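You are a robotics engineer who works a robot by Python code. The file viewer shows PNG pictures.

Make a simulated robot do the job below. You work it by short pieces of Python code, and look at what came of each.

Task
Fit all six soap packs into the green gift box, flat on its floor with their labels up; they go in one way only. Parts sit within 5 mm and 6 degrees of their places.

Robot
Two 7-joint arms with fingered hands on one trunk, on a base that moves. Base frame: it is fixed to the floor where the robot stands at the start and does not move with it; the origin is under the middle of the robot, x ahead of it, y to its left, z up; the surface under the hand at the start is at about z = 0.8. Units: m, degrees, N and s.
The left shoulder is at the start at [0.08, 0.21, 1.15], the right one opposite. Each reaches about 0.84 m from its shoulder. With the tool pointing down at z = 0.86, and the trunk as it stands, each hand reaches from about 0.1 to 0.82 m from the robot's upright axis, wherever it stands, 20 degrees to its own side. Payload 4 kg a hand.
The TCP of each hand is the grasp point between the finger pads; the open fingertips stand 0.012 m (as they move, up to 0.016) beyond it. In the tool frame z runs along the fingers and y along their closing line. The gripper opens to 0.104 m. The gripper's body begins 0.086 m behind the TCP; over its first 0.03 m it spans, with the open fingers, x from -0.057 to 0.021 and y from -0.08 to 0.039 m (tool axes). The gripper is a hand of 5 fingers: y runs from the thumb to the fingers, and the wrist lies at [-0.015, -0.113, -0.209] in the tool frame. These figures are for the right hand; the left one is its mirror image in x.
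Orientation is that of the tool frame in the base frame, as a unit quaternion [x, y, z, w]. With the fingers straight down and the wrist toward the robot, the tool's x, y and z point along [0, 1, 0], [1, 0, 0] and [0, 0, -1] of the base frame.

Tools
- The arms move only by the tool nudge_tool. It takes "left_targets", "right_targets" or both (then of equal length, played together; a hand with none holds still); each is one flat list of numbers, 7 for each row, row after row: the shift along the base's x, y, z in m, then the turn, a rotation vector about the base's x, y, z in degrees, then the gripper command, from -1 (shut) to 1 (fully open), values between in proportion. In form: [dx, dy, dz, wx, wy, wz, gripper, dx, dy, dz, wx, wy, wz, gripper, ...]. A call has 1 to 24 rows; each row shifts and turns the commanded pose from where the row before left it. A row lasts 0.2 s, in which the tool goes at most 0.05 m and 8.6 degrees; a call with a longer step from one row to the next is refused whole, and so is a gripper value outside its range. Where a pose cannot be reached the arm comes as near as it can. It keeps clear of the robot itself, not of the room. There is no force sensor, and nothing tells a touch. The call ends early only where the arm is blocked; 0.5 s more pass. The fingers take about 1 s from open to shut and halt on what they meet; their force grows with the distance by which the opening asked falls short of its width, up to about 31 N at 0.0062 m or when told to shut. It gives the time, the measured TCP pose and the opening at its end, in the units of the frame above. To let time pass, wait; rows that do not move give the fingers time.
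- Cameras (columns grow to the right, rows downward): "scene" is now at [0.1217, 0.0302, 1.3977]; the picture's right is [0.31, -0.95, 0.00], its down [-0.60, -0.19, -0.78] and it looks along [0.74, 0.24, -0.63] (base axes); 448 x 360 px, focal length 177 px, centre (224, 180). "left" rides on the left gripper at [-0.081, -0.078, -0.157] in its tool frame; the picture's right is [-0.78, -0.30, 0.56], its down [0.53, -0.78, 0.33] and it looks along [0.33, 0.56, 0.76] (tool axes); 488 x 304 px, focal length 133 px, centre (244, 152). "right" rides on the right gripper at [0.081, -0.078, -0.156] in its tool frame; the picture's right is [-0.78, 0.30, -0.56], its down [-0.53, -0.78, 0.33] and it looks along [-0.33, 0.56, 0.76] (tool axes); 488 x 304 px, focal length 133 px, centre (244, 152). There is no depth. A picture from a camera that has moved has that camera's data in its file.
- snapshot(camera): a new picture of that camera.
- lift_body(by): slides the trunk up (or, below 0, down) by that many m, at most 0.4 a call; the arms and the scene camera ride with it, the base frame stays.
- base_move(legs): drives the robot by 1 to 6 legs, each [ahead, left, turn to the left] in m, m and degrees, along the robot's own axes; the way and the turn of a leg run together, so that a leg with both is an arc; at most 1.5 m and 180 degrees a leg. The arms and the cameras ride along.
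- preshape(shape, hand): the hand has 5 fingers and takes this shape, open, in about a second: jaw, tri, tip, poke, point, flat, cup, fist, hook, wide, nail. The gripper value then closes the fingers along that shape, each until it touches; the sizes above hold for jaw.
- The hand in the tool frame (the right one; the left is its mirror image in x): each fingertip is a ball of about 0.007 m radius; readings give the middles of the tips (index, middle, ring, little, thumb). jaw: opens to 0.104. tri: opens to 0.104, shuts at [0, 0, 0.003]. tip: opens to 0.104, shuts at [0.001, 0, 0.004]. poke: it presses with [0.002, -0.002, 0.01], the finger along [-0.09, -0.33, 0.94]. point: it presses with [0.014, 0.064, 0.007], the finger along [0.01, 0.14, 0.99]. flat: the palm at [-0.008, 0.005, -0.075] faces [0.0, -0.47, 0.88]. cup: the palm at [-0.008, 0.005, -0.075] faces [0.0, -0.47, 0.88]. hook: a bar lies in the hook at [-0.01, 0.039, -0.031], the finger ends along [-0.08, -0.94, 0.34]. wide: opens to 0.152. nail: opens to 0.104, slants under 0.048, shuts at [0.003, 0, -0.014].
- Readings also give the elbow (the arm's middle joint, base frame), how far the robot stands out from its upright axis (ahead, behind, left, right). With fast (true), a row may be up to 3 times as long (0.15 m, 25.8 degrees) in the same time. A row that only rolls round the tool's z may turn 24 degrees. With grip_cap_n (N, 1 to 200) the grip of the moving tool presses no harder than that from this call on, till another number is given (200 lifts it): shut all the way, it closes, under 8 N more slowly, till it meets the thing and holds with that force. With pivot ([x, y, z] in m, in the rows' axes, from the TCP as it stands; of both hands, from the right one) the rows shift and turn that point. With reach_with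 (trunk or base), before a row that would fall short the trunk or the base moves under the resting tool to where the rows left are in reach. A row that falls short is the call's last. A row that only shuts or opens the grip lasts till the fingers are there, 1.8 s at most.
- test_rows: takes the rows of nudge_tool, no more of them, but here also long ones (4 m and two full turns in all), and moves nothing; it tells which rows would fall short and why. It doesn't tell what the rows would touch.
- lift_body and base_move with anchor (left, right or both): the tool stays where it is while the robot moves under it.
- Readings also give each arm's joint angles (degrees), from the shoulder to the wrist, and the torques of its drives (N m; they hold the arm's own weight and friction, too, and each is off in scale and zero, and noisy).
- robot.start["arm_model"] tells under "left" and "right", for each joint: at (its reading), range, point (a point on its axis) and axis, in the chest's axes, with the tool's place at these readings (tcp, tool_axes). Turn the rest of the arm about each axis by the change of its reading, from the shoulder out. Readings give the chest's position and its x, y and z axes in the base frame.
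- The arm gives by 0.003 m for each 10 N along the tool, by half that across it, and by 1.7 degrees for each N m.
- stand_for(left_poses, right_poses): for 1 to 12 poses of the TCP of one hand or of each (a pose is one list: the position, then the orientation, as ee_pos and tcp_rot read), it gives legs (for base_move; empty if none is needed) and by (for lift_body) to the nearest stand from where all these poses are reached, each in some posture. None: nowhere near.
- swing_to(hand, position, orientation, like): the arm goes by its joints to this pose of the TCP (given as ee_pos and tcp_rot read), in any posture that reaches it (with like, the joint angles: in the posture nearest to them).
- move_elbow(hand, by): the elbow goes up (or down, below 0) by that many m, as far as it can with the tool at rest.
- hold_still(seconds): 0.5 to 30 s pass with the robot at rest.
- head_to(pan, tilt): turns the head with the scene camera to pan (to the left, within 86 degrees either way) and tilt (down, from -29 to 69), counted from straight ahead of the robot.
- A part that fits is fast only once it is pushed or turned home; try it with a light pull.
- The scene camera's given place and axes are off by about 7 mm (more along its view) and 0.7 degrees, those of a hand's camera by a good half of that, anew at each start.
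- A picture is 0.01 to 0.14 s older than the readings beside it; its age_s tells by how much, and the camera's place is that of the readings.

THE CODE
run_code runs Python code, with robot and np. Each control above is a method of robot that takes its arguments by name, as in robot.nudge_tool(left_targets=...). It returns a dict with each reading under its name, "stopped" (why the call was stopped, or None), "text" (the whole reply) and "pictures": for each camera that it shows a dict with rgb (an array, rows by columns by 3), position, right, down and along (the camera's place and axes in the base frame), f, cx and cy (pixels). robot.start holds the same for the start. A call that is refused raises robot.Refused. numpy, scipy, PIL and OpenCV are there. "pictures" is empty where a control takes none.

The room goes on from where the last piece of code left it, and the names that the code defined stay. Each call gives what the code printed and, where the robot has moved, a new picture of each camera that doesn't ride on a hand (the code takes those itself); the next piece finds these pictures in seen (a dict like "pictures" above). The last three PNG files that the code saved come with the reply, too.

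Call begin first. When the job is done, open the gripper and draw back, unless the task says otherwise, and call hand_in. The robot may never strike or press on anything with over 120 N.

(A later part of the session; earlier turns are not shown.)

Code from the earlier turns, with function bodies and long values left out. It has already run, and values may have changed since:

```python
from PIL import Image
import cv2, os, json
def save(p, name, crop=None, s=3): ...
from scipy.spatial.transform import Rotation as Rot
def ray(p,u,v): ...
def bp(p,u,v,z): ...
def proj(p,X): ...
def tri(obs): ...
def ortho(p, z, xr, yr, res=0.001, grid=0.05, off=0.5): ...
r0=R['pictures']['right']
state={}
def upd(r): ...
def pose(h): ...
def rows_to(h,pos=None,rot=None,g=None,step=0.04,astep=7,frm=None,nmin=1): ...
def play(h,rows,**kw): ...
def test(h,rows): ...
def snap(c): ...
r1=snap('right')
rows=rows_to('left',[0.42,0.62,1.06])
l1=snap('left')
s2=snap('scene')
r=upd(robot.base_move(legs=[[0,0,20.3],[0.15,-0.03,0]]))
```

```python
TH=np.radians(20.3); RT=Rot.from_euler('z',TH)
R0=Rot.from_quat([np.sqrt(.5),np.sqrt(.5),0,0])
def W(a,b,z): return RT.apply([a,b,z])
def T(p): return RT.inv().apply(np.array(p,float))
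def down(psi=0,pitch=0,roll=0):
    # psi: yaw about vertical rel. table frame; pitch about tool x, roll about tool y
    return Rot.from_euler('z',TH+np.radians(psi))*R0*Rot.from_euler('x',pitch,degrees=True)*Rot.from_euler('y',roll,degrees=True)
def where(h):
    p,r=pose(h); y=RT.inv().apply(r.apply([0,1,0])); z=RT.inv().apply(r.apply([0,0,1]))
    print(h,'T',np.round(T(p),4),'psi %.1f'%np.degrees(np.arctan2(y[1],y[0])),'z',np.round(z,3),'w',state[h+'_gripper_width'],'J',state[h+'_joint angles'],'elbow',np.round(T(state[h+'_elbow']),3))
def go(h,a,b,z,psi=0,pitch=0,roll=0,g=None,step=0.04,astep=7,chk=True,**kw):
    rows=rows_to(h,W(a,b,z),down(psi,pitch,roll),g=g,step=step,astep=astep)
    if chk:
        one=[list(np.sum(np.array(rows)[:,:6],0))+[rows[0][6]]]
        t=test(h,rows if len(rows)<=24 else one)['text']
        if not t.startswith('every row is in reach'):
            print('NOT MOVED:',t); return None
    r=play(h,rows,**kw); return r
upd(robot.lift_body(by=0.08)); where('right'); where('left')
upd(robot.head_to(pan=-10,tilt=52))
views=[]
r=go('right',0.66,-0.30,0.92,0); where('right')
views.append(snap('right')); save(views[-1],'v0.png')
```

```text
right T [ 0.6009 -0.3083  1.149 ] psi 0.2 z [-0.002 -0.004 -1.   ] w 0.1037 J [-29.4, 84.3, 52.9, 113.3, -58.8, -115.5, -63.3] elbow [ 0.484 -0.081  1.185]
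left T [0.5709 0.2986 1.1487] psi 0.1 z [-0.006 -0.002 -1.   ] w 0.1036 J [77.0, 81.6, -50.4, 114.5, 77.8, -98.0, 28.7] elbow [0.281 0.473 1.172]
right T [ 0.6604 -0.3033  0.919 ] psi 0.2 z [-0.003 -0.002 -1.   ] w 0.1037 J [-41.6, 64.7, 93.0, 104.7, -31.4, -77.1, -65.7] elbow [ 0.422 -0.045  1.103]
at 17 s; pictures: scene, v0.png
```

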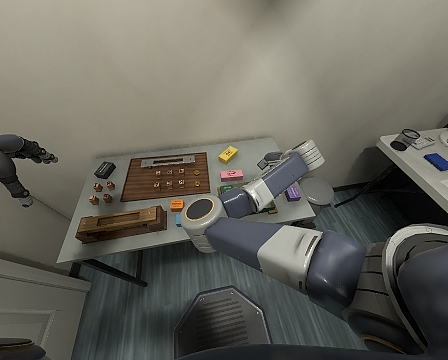

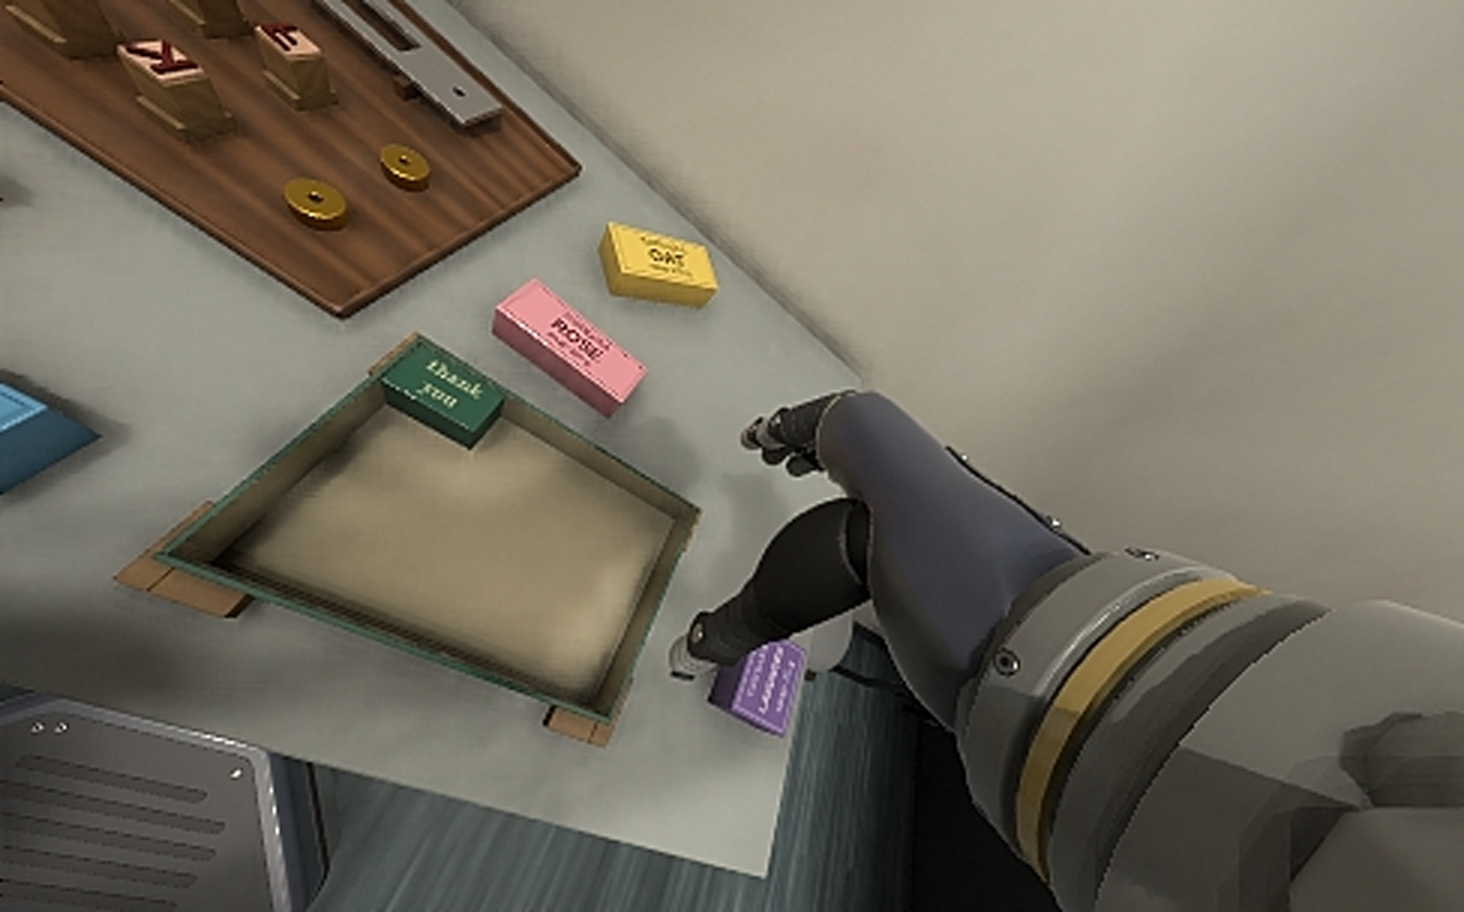

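```python
go('right',0.66,-0.33,1.05,0); where('right')
try:
    r=upd(robot.swing_to(hand='right',position=list(W(0.66,-0.33,1.05)),orientation=list(down(0).as_quat()),like=[50,65,-50,100,45,-95,25]))
except robot.Refused as e: print(e)
where('right')
```

```text
right T [ 0.6586 -0.3282  1.0502] psi -0.3 z [-0.002  0.003 -1.   ] w 0.1037 J [-31.9, 79.0, 74.6, 106.4, -48.4, -93.6, -64.7] elbow [ 0.472 -0.067  1.168]
right T [ 0.6609 -0.3303  1.0504] psi 0.2 z [ 0.  0. -1.] w 0.1037 J [65.8, 69.5, -65.7, 105.9, 56.1, -85.4, 27.9] elbow [ 0.33  -0.501  1.114]
at 24 s; pictures: scene
```

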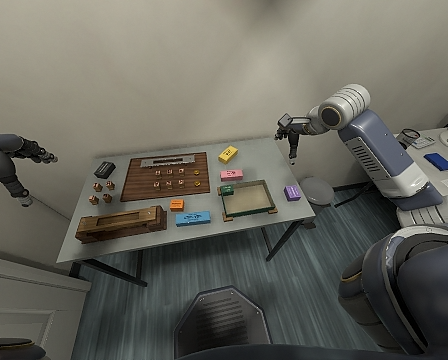

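```python
plan=[(0.70,-0.50,0.91,0),(0.66,-0.47,0.91,30),(0.70,-0.40,0.91,-30),(0.72,-0.32,0.90,0),(0.66,-0.28,0.91,-40),(0.76,-0.22,0.91,45),(0.84,-0.28,0.91,0),(0.86,-0.27,0.92,25)]
for a,b,z,psi in plan:
    r=go('right',a,b,z,psi)
    if r is None: continue
    where('right'); views.append(snap('right'))
def sheet(ps,name,cols=2,s=1.5):
    ims=[cv2.resize(np.ascontiguousarray(p['rgb'] if isinstance(p,dict) else p),None,fx=s,fy=s,interpolation=cv2.INTER_CUBIC) for p in ps]
    while len(ims)%cols: ims.append(np.zeros_like(ims[0]))
    Image.fromarray(np.vstack([np.hstack(ims[i:i+cols]) for i in range(0,len(ims),cols)])).save(name)
sheet(views[1:5],'a.png'); sheet(views[5:9],'b.png')
```

```text
right T [ 0.6992 -0.499   0.9114] psi -0.3 z [-0.003  0.001 -1.   ] w 0.1037 J [73.2, 59.6, -70.3, 72.9, 60.3, -60.8, -8.7] elbow [ 0.29  -0.489  1.071]
right T [ 0.6592 -0.4698  0.9089] psi 30.2 z [ 0.007  0.002 -1.   ] w 0.1037 J [77.0, 58.7, -69.4, 72.4, 79.8, -70.1, -46.0] elbow [ 0.273 -0.49   1.067]
right T [ 0.7002 -0.4016  0.9104] psi -30.3 z [ 0.001  0.004 -1.   ] w 0.1037 J [63.7, 51.8, -73.7, 90.7, 24.2, -77.3, 47.0] elbow [ 0.317 -0.455  1.038]
right T [ 0.72   -0.3201  0.8976] psi 0.5 z [-0.001 -0.006 -1.   ] w 0.1037 J [59.8, 53.3, -76.8, 88.6, 38.6, -65.2, 22.6] elbow [ 0.336 -0.455  1.046]
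right T [ 0.661  -0.2794  0.9104] psi -40.1 z [ 0.003  0.005 -1.   ] w 0.1037 J [49.2, 44.9, -76.1, 102.1, 9.5, -98.4, 71.3] elbow [ 0.356 -0.412  1.016]
right T [ 0.7614 -0.2216  0.9103] psi 44.9 z [ 0.001 -0.006 -1.   ] w 0.1037 J [42.6, 62.3, -72.0, 69.2, 73.7, -61.4, -27.7] elbow [ 0.417 -0.428  1.084]
right T [ 0.8378 -0.2802  0.9113] psi -0.3 z [-0.001  0.002 -1.   ] w 0.1037 J [35.2, 66.0, -72.1, 58.9, 46.4, -57.0, 23.9] elbow [ 0.444 -0.413  1.105]
right T [ 0.8606 -0.2696  0.9183] psi 25.5 z [ 0.006  0.    -1.   ] w 0.1037 J [29.9, 69.8, -66.2, 42.9, 71.5, -54.6, -20.8] elbow [ 0.466 -0.394  1.118]
at 39 s; pictures: scene, a.png, b.png
```

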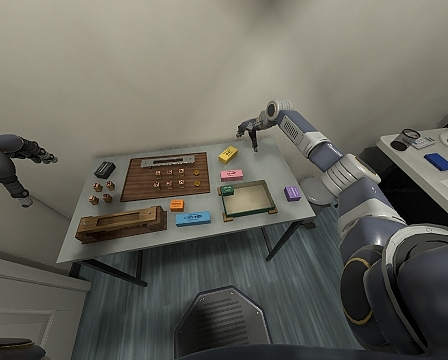

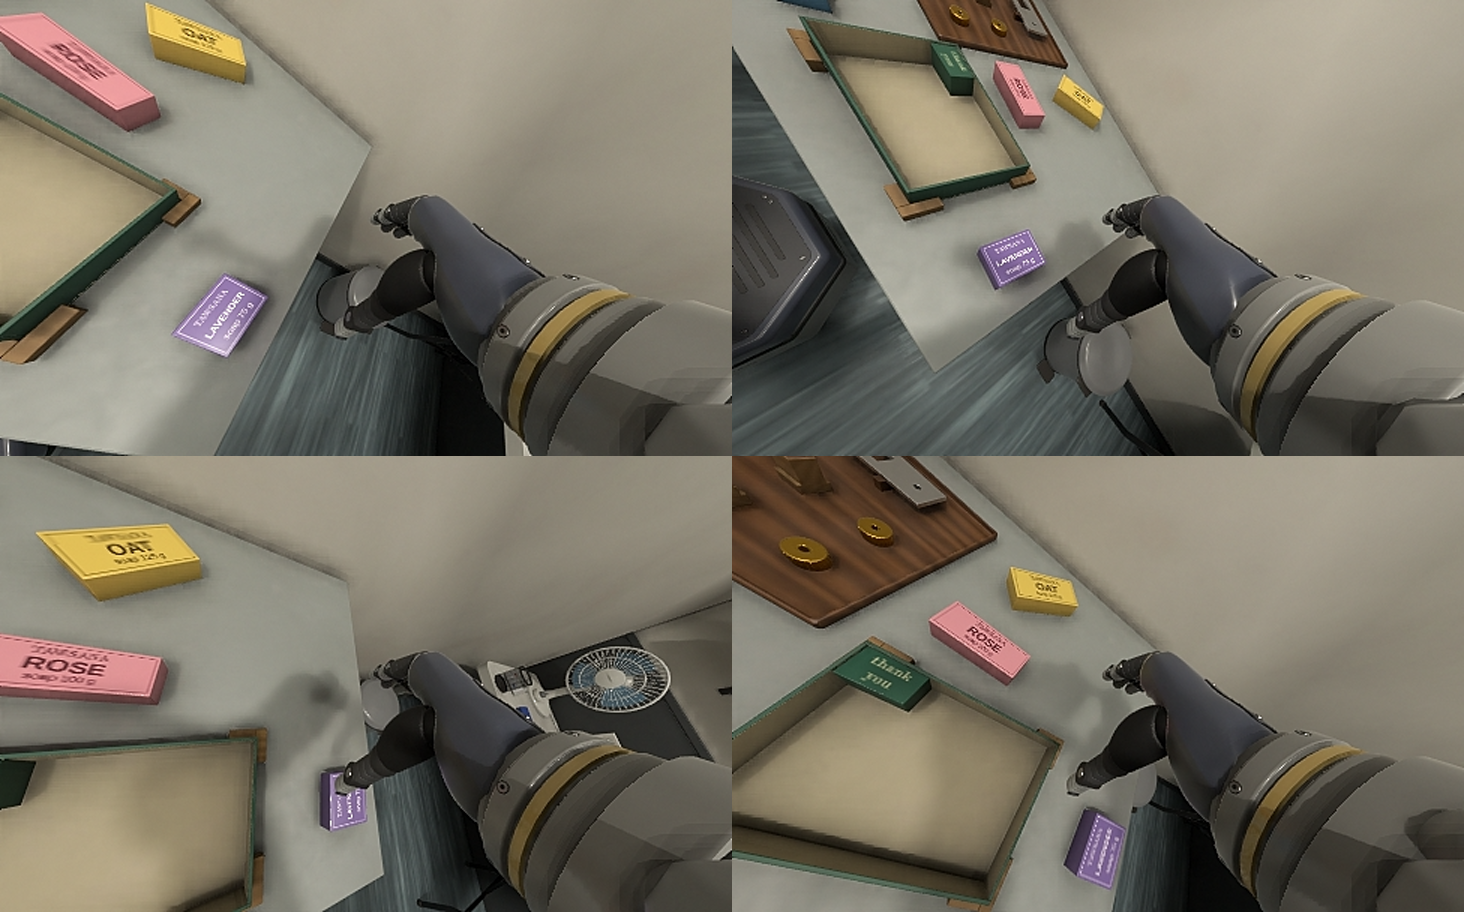

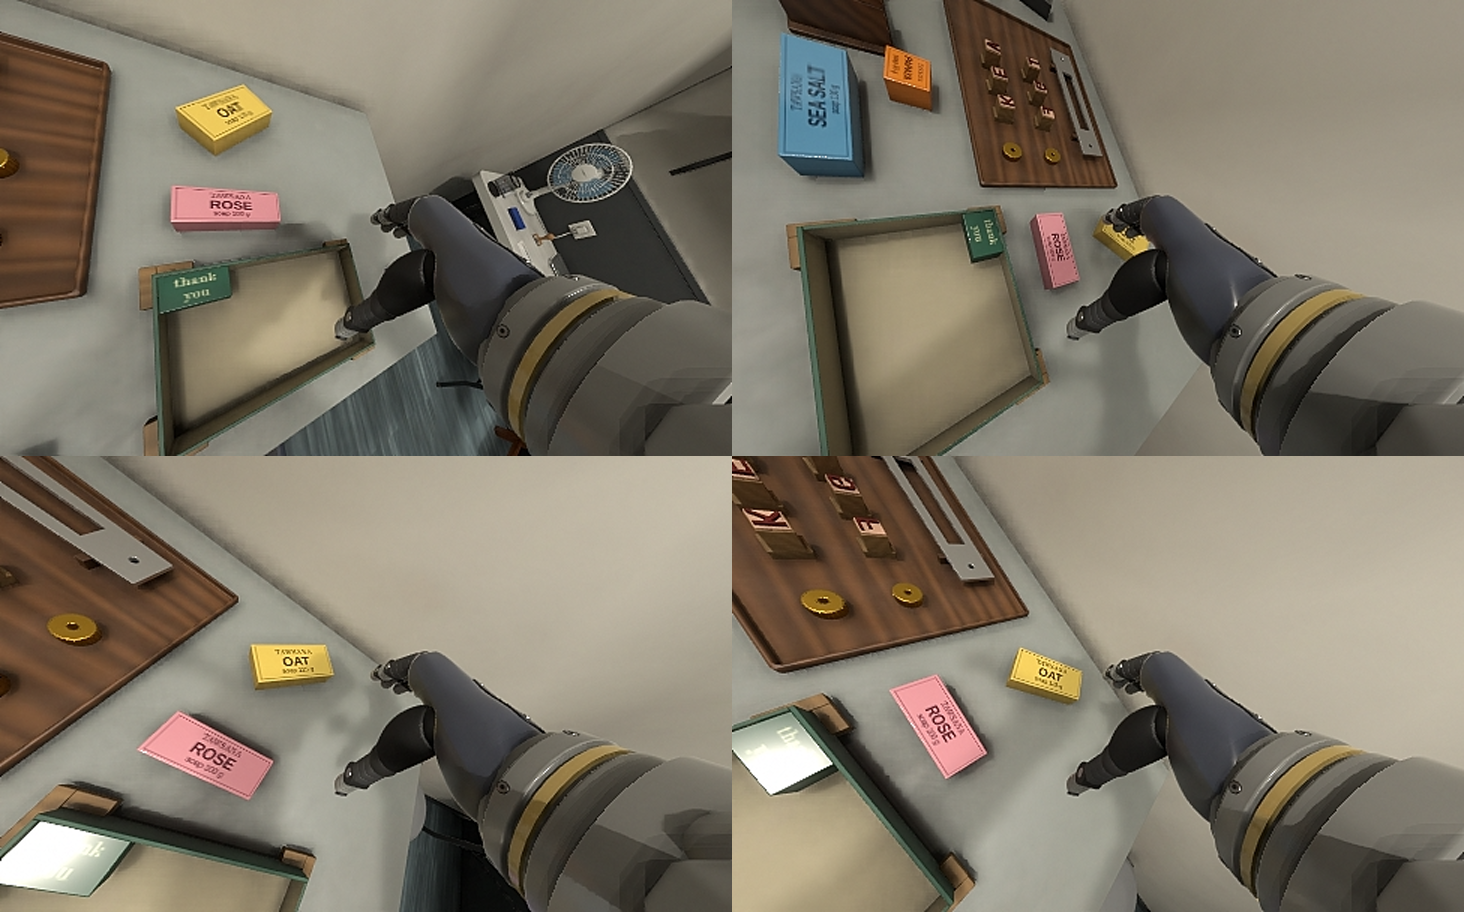

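```python
plan=[(0.89,-0.33,0.91,-25),(0.72,-0.14,0.93,20),(0.68,-0.06,0.93,0),(0.66,-0.02,0.93,-30),(0.66,0.03,0.94,40),(0.62,-0.10,0.93,0)]
n0=len(views)
for a,b,z,psi in plan:
    r=go('right',a,b,z,psi)
    if r is None: continue
    where('right'); views.append(snap('right'))
sheet(views[n0:n0+4],'a.png'); sheet(views[n0+4:],'b.png')
```

```text
right T [ 0.8894 -0.3279  0.9107] psi -25.2 z [-0.005  0.002 -1.   ] w 0.1037 J [23.4, 72.8, -72.7, 36.1, 41.3, -57.3, 44.5] elbow [ 0.489 -0.369  1.136]
right T [ 0.7226 -0.1437  0.9325] psi 19.8 z [ 0.004  0.001 -1.   ] w 0.1037 J [39.7, 65.4, -83.1, 90.2, 46.7, -63.5, 31.4] elbow [ 0.432 -0.428  1.098]
right T [ 0.6782 -0.0591  0.9291] psi 0.1 z [ 0.002  0.004 -1.   ] w 0.1037 J [22.1, 61.6, -82.6, 94.5, 27.5, -84.0, 67.7] elbow [ 0.468 -0.356  1.085]
right T [ 0.6607 -0.017   0.9299] psi -30.3 z [-0.008 -0.003 -1.   ] w 0.1037 J [1.0, 61.4, -75.0, 82.5, 22.1, -106.7, 96.6] elbow [ 0.491 -0.265  1.083]
right T [0.6609 0.0278 0.9393] psi 40.5 z [ 0.     0.007 -1.   ] w 0.1037 J [17.7, 66.4, -82.4, 89.0, 47.9, -63.7, 31.4] elbow [ 0.489 -0.342  1.105]
right T [ 0.6186 -0.0991  0.9302] psi -0.5 z [-0.002  0.003 -1.   ] w 0.1037 J [34.0, 57.5, -88.1, 110.2, 24.7, -89.5, 69.2] elbow [ 0.433 -0.399  1.069]
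at 51 s; pictures: scene, a.png, b.png
```

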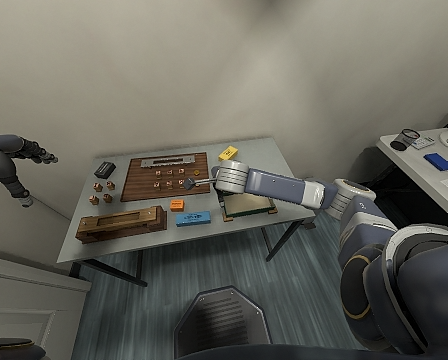

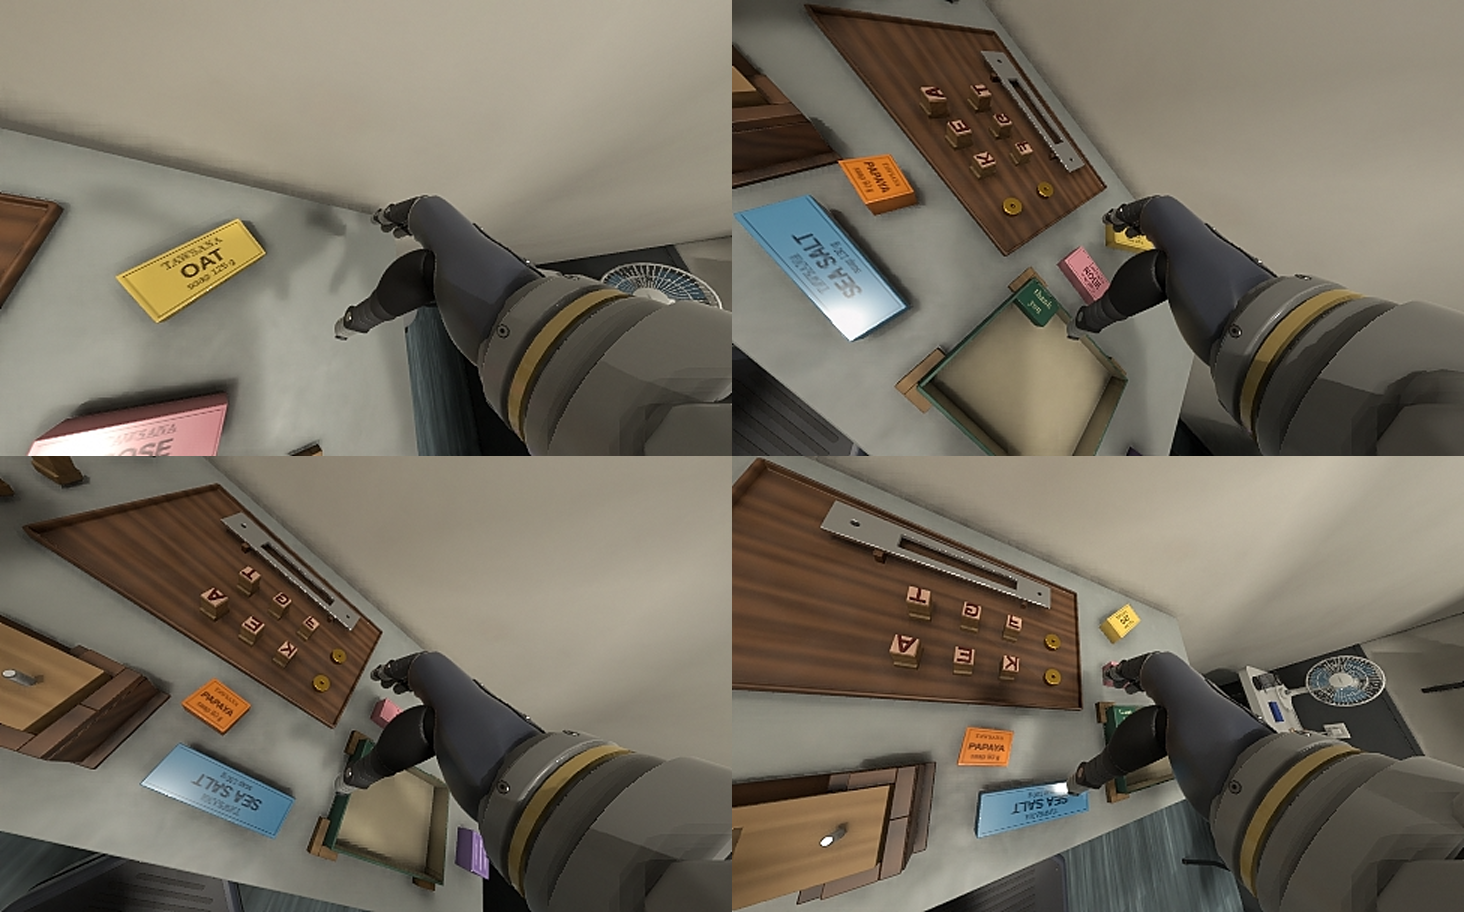

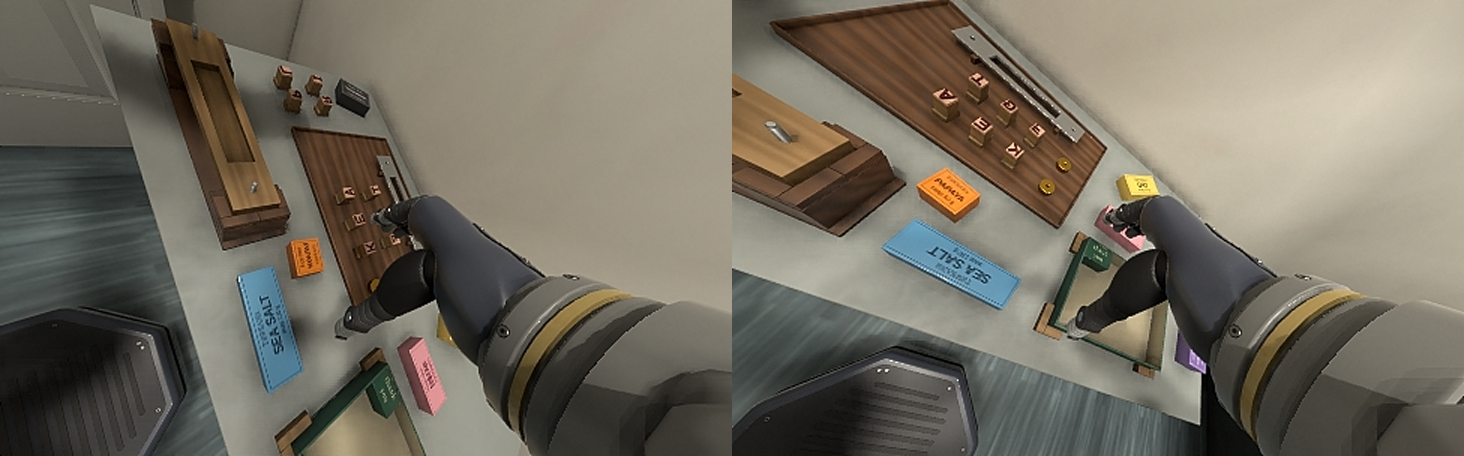

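```python
go('right',0.66,-0.33,0.97,0)
plan=[(0.72,0.36,0.97,0),(0.80,0.38,0.94,0),(0.82,0.36,0.94,25),(0.78,0.44,0.94,-15)]
n0=len(views)
for a,b,z,psi in plan:
    r=go('left',a,b,z,psi)
    if r is None: continue
    where('left'); views.append(snap('left'))
sheet(views[n0:n0+4],'a.png')
```

```text
left T [0.7205 0.3599 0.9708] psi -0.0 z [-0.001  0.002 -1.   ] w 0.1036 J [66.5, 64.2, -69.5, 83.4, 55.6, -68.6, 8.4] elbow [0.322 0.432 1.089]
left T [0.7988 0.3802 0.9362] psi 0.1 z [ 0.004 -0.002 -1.   ] w 0.1036 J [52.5, 67.0, -66.5, 58.3, 58.8, -58.8, -1.0] elbow [0.383 0.408 1.106]
left T [0.8207 0.3601 0.9417] psi 25.0 z [-0.001  0.001 -1.   ] w 0.1036 J [44.7, 68.7, -69.3, 58.9, 39.3, -64.9, 37.8] elbow [0.414 0.387 1.116]
left T [0.7781 0.4417 0.9394] psi -15.0 z [ 0.002 -0.004 -1.   ] w 0.1036 J [54.7, 69.4, -60.5, 45.3, 75.6, -63.2, -35.7] elbow [0.377 0.419 1.114]
at 61 s; pictures: scene, a.png
```

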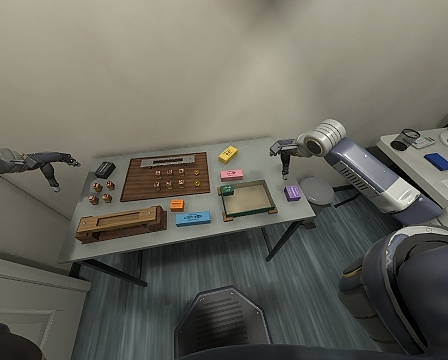

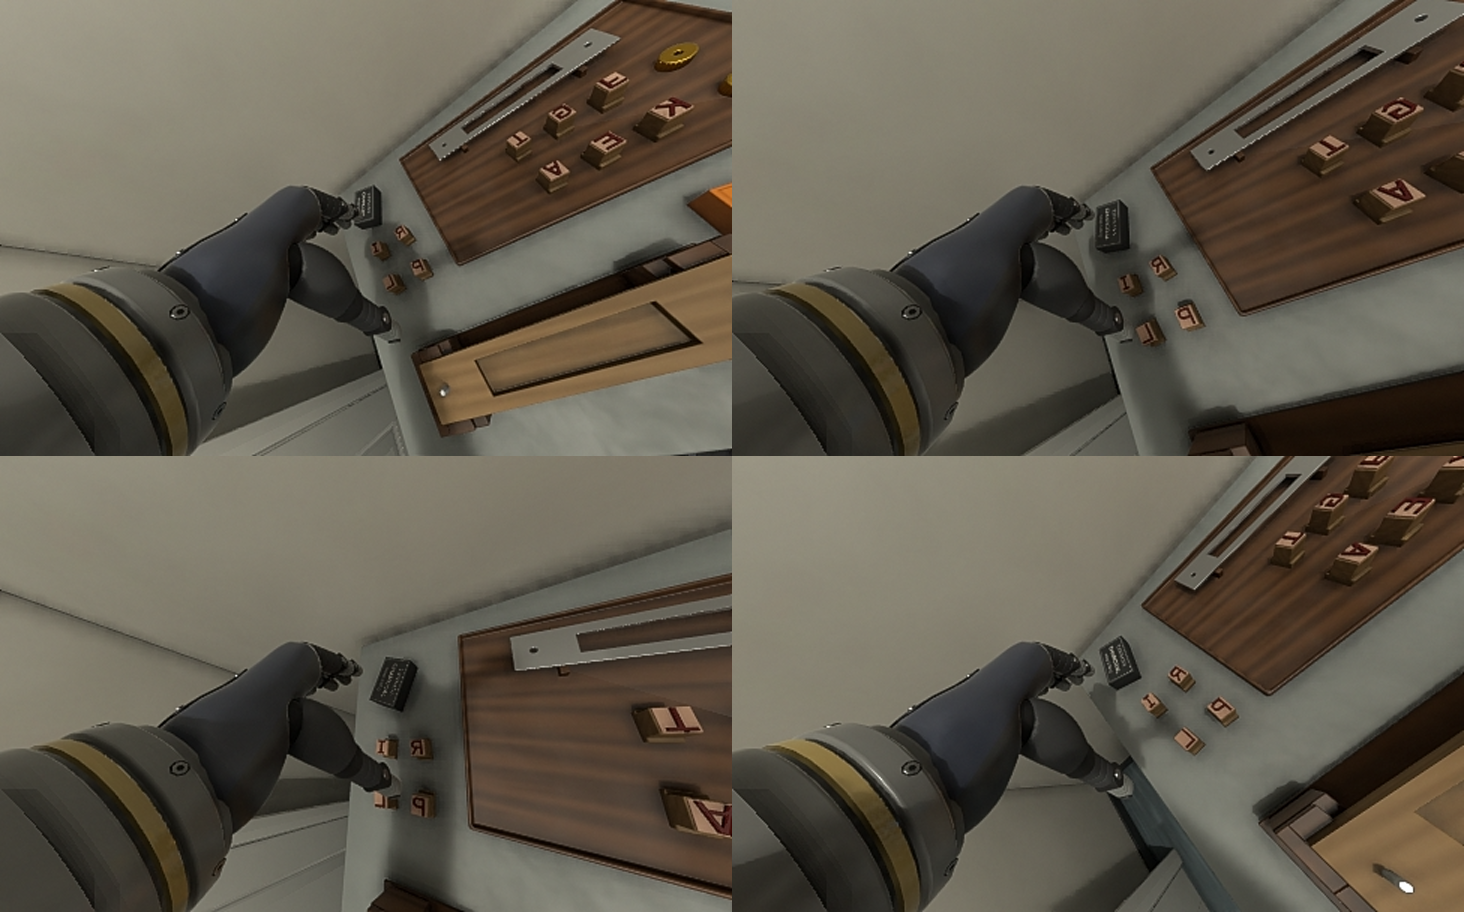

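```python
import pickle
pickle.dump(views,open('views.pkl','wb'))
RTi=RT.inv().as_matrix()
def camT(p,corr=None,corr2=None):
    # camera dict in table frame; corr=(dx,dy,dz,rx,ry,rz) in camera axes
    Rm=RTi@np.stack([p['right'],p['down'],p['along']],1); U,_,Vt=np.linalg.svd(Rm); Rm=U@Vt
    o=RTi@np.array(p['position'])
    for c in (corr,corr2):
        if c is not None:
            o=o+Rm@c[:3]; Rm=Rm@Rot.from_rotvec(c[3:6]).as_matrix()
    return dict(position=o,right=Rm[:,0],down=Rm[:,1],along=Rm[:,2],f=p['f'],cx=p['cx'],cy=p['cy'],rgb=p['rgb'])
ims=[ortho(camT(views[i]),0.828,(0.52,1.0),(-0.48,-0.05),res=0.001) for i in (1,4,7,9)]
sheet(ims,'a.png',s=1.3)
ims=[ortho(camT(views[i]),0.828,(0.52,0.75),(-0.15,0.15),res=0.0005) for i in (11,12,13,14)]
sheet(ims,'b.png',s=1)
ims=[ortho(camT(views[i]),0.828,(0.72,1.02),(0.25,0.5),res=0.0005) for i in (16,17,18)]
sheet(ims,'c.png',s=1,cols=3)
```

```text
at 61 s; pictures: a.png, b.png, c.png
```

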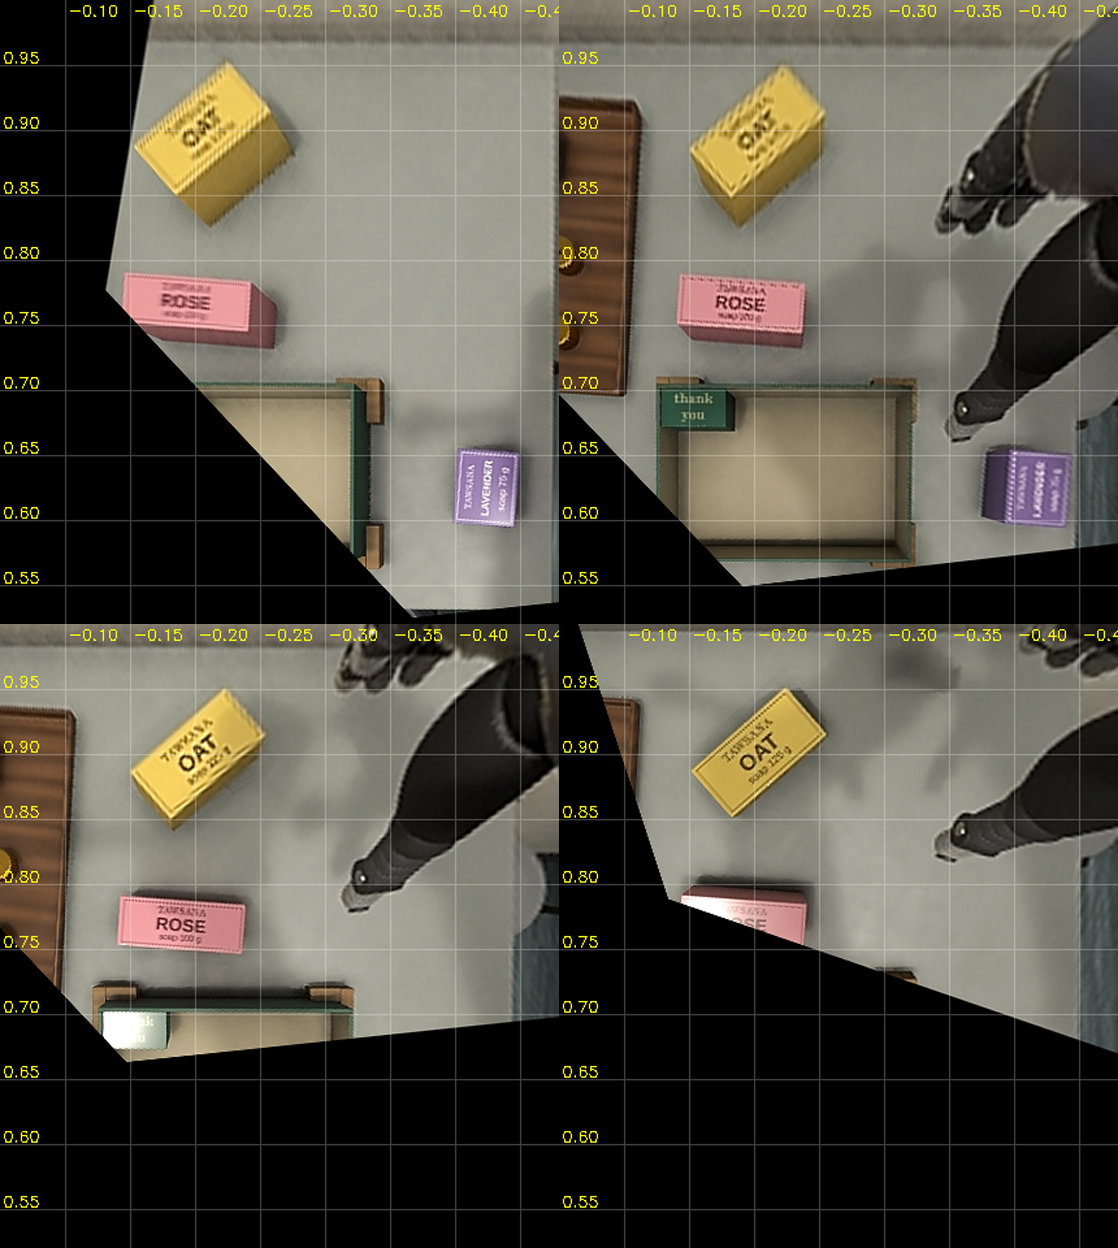

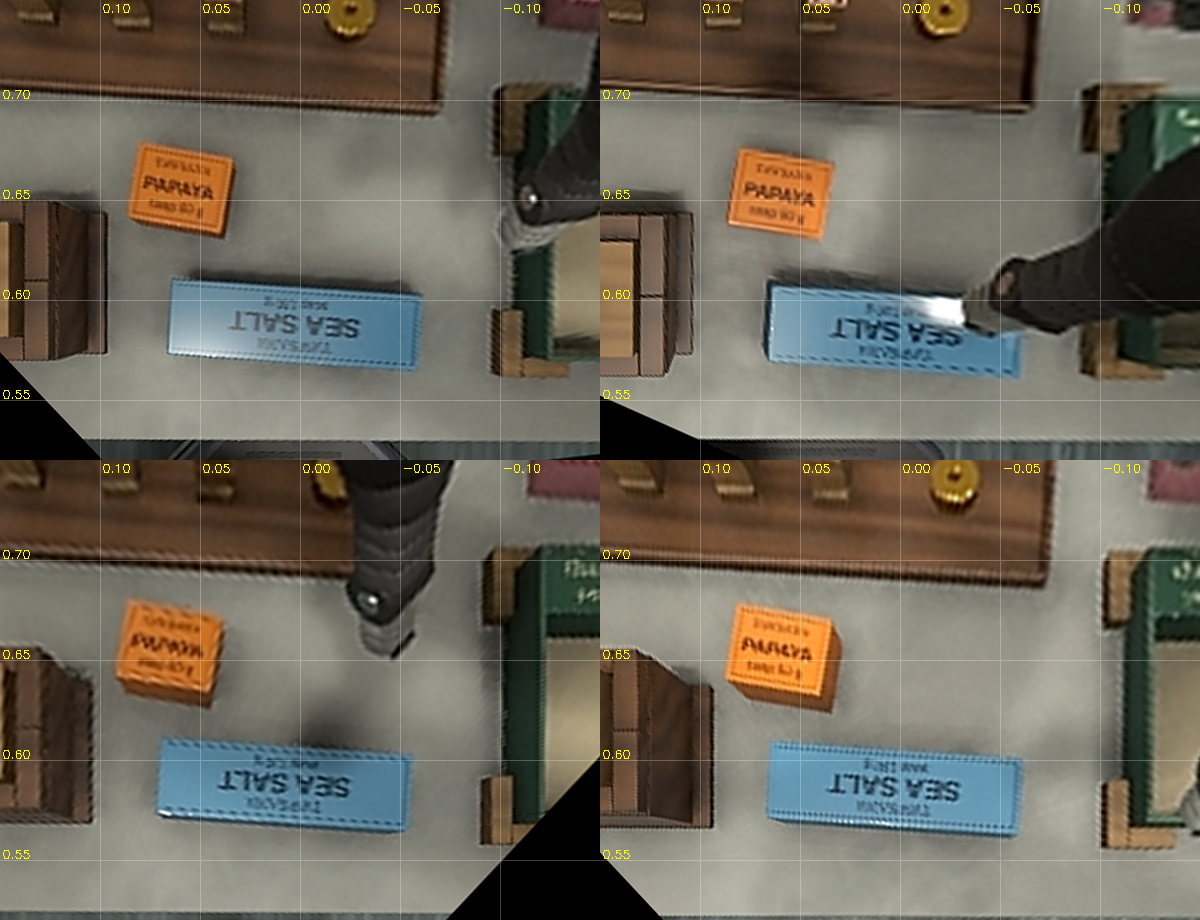

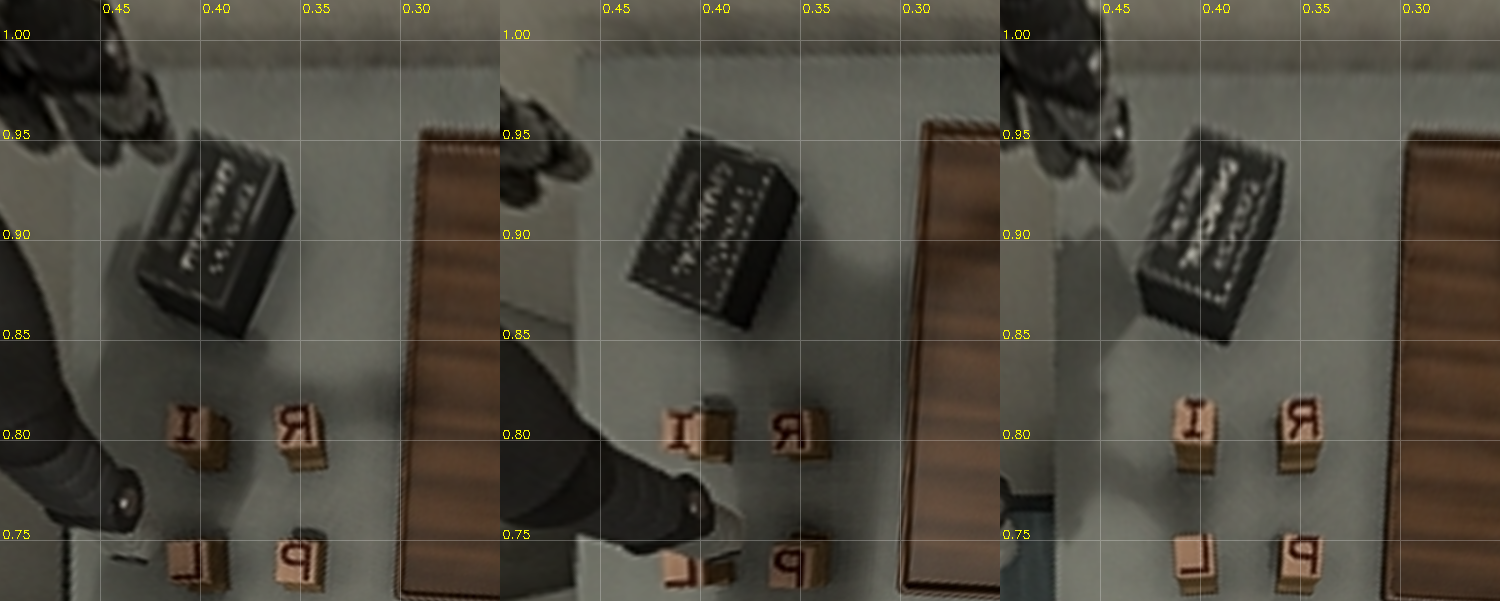

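```python
lib=r'''
from scipy.optimize import least_squares
from scipy.ndimage import map_coordinates, gaussian_filter1d
# object: [a,b,yaw(deg, of long axis from +a),L,W,z0,z1]
def corners(o):
    a,b,yw,L,Wd,z0,z1=o[:7]; c,s=np.cos(np.radians(yw)),np.sin(np.radians(yw))
    P=[]
    for z in (z0,z1):
        for sx,sy in ((1,1),(-1,1),(-1,-1),(1,-1)):
            x,y=sx*L/2,sy*Wd/2; P.append([a+c*x-s*y,b+s*x+c*y,z])
    P=np.array(P)
    if len(o)>7:
        C=P.mean(0); P=C+Rot.from_rotvec([np.radians(o[7]),np.radians(o[8]),0]).apply(P-C)
    return P
FACES=[(0,1,5,4),(1,2,6,5),(2,3,7,6),(3,0,4,7),(4,5,6,7),(3,2,1,0)]
EDGES=[]
for i in range(4):
    j=(i+1)%4
    EDGES+= [(i,j,i,5),(4+i,4+j,i,4),(j,4+j,i,j)]
def facevis(P,o):
    C=P.mean(0); v=[]
    for f in FACES:
        m=P[list(f)].mean(0); n=m-C; n/=np.linalg.norm(n); d=o-m
        v.append(n@d/np.linalg.norm(d))
    return np.array(v)
def occl(o,cam,X,shrink=0.0005):
    # does the segment cam->X pass through cuboid o
    a,b,yw,L,Wd,z0,z1=o[:7]; Rm=Rot.from_euler('z',-yw,degrees=True).as_matrix()
    C=np.array([a,b,(z0+z1)/2]); h=np.array([L/2,Wd/2,(z1-z0)/2])-shrink
    p0=Rm@(cam-C); p1=(X-C)@Rm.T; d=p1-p0; d[np.abs(d)<1e-9]=1e-9
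    t1=(-h-p0)/d; t2=(h-p0)/d
    tn=np.minimum(t1,t2).max(1); tf=np.maximum(t1,t2).min(1)
    return (tn<tf)&(tn<0.995)&(tf>0)
HM={}
def polymask(pts,s=3):
    m=np.zeros((304,488),np.uint8); cv2.fillPoly(m,[np.int32(np.array(pts)/s)],1); return cv2.dilate(m,np.ones((9,9)))>0
HM['right']=polymask([(738,425),(780,405),(860,385),(900,400),(960,445),(1090,545),(1160,545),(1464,610),(1464,912),(1030,912),(955,730),(900,680),(870,605),(740,665),(690,685),(665,665),(690,615),(745,585),(770,535),(830,495),(790,480),(745,455)])
HM['left']=polymask([(0,590),(190,530),(310,535),(350,500),(490,425),(580,368),(640,372),(725,415),(720,445),(660,475),(635,485),(690,530),(725,590),(770,610),(805,655),(795,688),(720,668),(580,600),(540,680),(470,755),(445,850),(380,912),(0,912)])
FEAT={'pink':(1,-1,0),'yellow':(.5,.5,-1),'orange':(1,-.3,-.7),'blue':(-1,0,1),'purple':(.2,-1,.8),'black':(-.33,-.33,-.33),'box':(-1,1,0),'block':(-1,1,0)}
def measure(c,cam,name,objs,X0,X1,inside,feat,rng,occ,hm=None,sp=3.0,minc=10):
    # returns t, measured pixel, normal
    if min((X0-c['position'])@c['along'],(X1-c['position'])@c['along'])<0.03: return []
    u0,u1=proj(c,X0),proj(c,X1); ln=np.linalg.norm(u1-u0)
    if ln<6 or ln>2000: return []
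    n=int(max(1,(ln-4)//sp)); ts=np.linspace(0,1,n+2)[1:-1]
    X=X0+ts[:,None]*(X1-X0); uv=proj(c,X); tg=(u1-u0)/ln; nr=np.array([-tg[1],tg[0]])
    if (proj(c,inside)-u0)@nr>0: nr=-nr
    H,Wd=c['rgb'].shape[:2]
    ok=(uv[:,0]>6)&(uv[:,0]<Wd-6)&(uv[:,1]>6)&(uv[:,1]<H-6)
    ok&=(np.linalg.norm(uv-u0,axis=1)>2.5)&(np.linalg.norm(uv-u1,axis=1)>2.5)
    if hm is not None:
        ok&=~hm[np.clip(uv[:,1].astype(int),0,H-1),np.clip(uv[:,0].astype(int),0,Wd-1)]
    for o in occ: ok&=~occl(o,c['position'],X)
    if not ok.any(): return []
    F=c['rgb'].astype(float)@np.array(feat)
    ss=np.arange(-rng-2,rng+2.01,0.25); out=[]
    for t,p in zip(ts[ok],uv[ok]):
        pts=p[None,None]+ss[:,None,None]*nr+np.array([-1,0,1])[None,:,None]*tg-0.5
        pr=map_coordinates(F,[pts[...,1],pts[...,0]],order=1,mode='nearest').mean(1)
        g=-gaussian_filter1d(pr,2,order=1,mode='nearest')*4
        gw=g*np.exp(-0.5*(ss/(rng*1.2))**2); gw[np.abs(ss)>rng]=-1e9
        k=int(np.argmax(gw))
        while 0<k<len(g)-1 and (g[k+1]>g[k] or g[k-1]>g[k]): k+= 1 if g[k+1]>g[k-1] else -1
        if k<=0 or k>=len(g)-1 or g[k]<minc*0.5 or abs(ss[k])>rng: continue
        den=g[k-1]-2*g[k]+g[k+1]; s=ss[k]+(0.25*0.5*(g[k-1]-g[k+1])/den if den<0 else 0)
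        out.append((t,p+s*nr,nr))
    return out
def draw(c,objs,s=3,crop=None,pts=None):
    im=cv2.resize(np.ascontiguousarray(c['rgb']),None,fx=s,fy=s,interpolation=cv2.INTER_CUBIC)
    for n,o in objs.items():
        P=corners(o)
        if ((P-c['position'])@c['along']).min()<0.03: continue
        fv=facevis(P,c['position']); uv=proj(c,P)*s-0.5
        if np.abs(uv).max()>1e4: continue
        for i,j,f,g in EDGES:
            if (fv[f]>0 or fv[g]>0) or n=='inner':
                cv2.line(im,tuple(np.int32(uv[i]*16)),tuple(np.int32(uv[j]*16)),(255,0,0) if n!='inner' else (0,255,255),1,cv2.LINE_AA,4)
    if pts is not None:
        for p in pts: cv2.circle(im,tuple(np.int32((p*s-0.5)*16)),20,(0,255,0),-1,cv2.LINE_AA,4)
    if crop is not None: im=im[crop[1]*s:crop[3]*s,crop[0]*s:crop[2]*s]
    return im
'''
open('lib1.py','w').write(lib); exec(lib)
objs={'pink':[0.768,-0.190,87,0.096,0.037,0.8,0.828],
'yellow':[0.901,-0.203,-50,0.095,0.046,0.8,0.828],
'purple':[0.625,-0.425,-2,0.058,0.048,0.8,0.828],
'orange':[0.655,0.060,80,0.048,0.041,0.8,0.828],
'blue':[0.587,0.003,86.5,0.125,0.037,0.8,0.828],
'black':[0.910,0.396,-22,0.076,0.046,0.8,0.828],
'box':[0.637,-0.223,90,0.198,0.136,0.8,0.828],
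'inner':[0.637,-0.223,90,0.192,0.130,0.803,0.828],
'block':[0.686,-0.153,90,0.052,0.033,0.803,0.828]}
sheet([draw(camT(views[i]),objs,s=2) for i in (0,2,6,10)],'a.png',s=1)
```

```text
at 61 s; pictures: a.png
```

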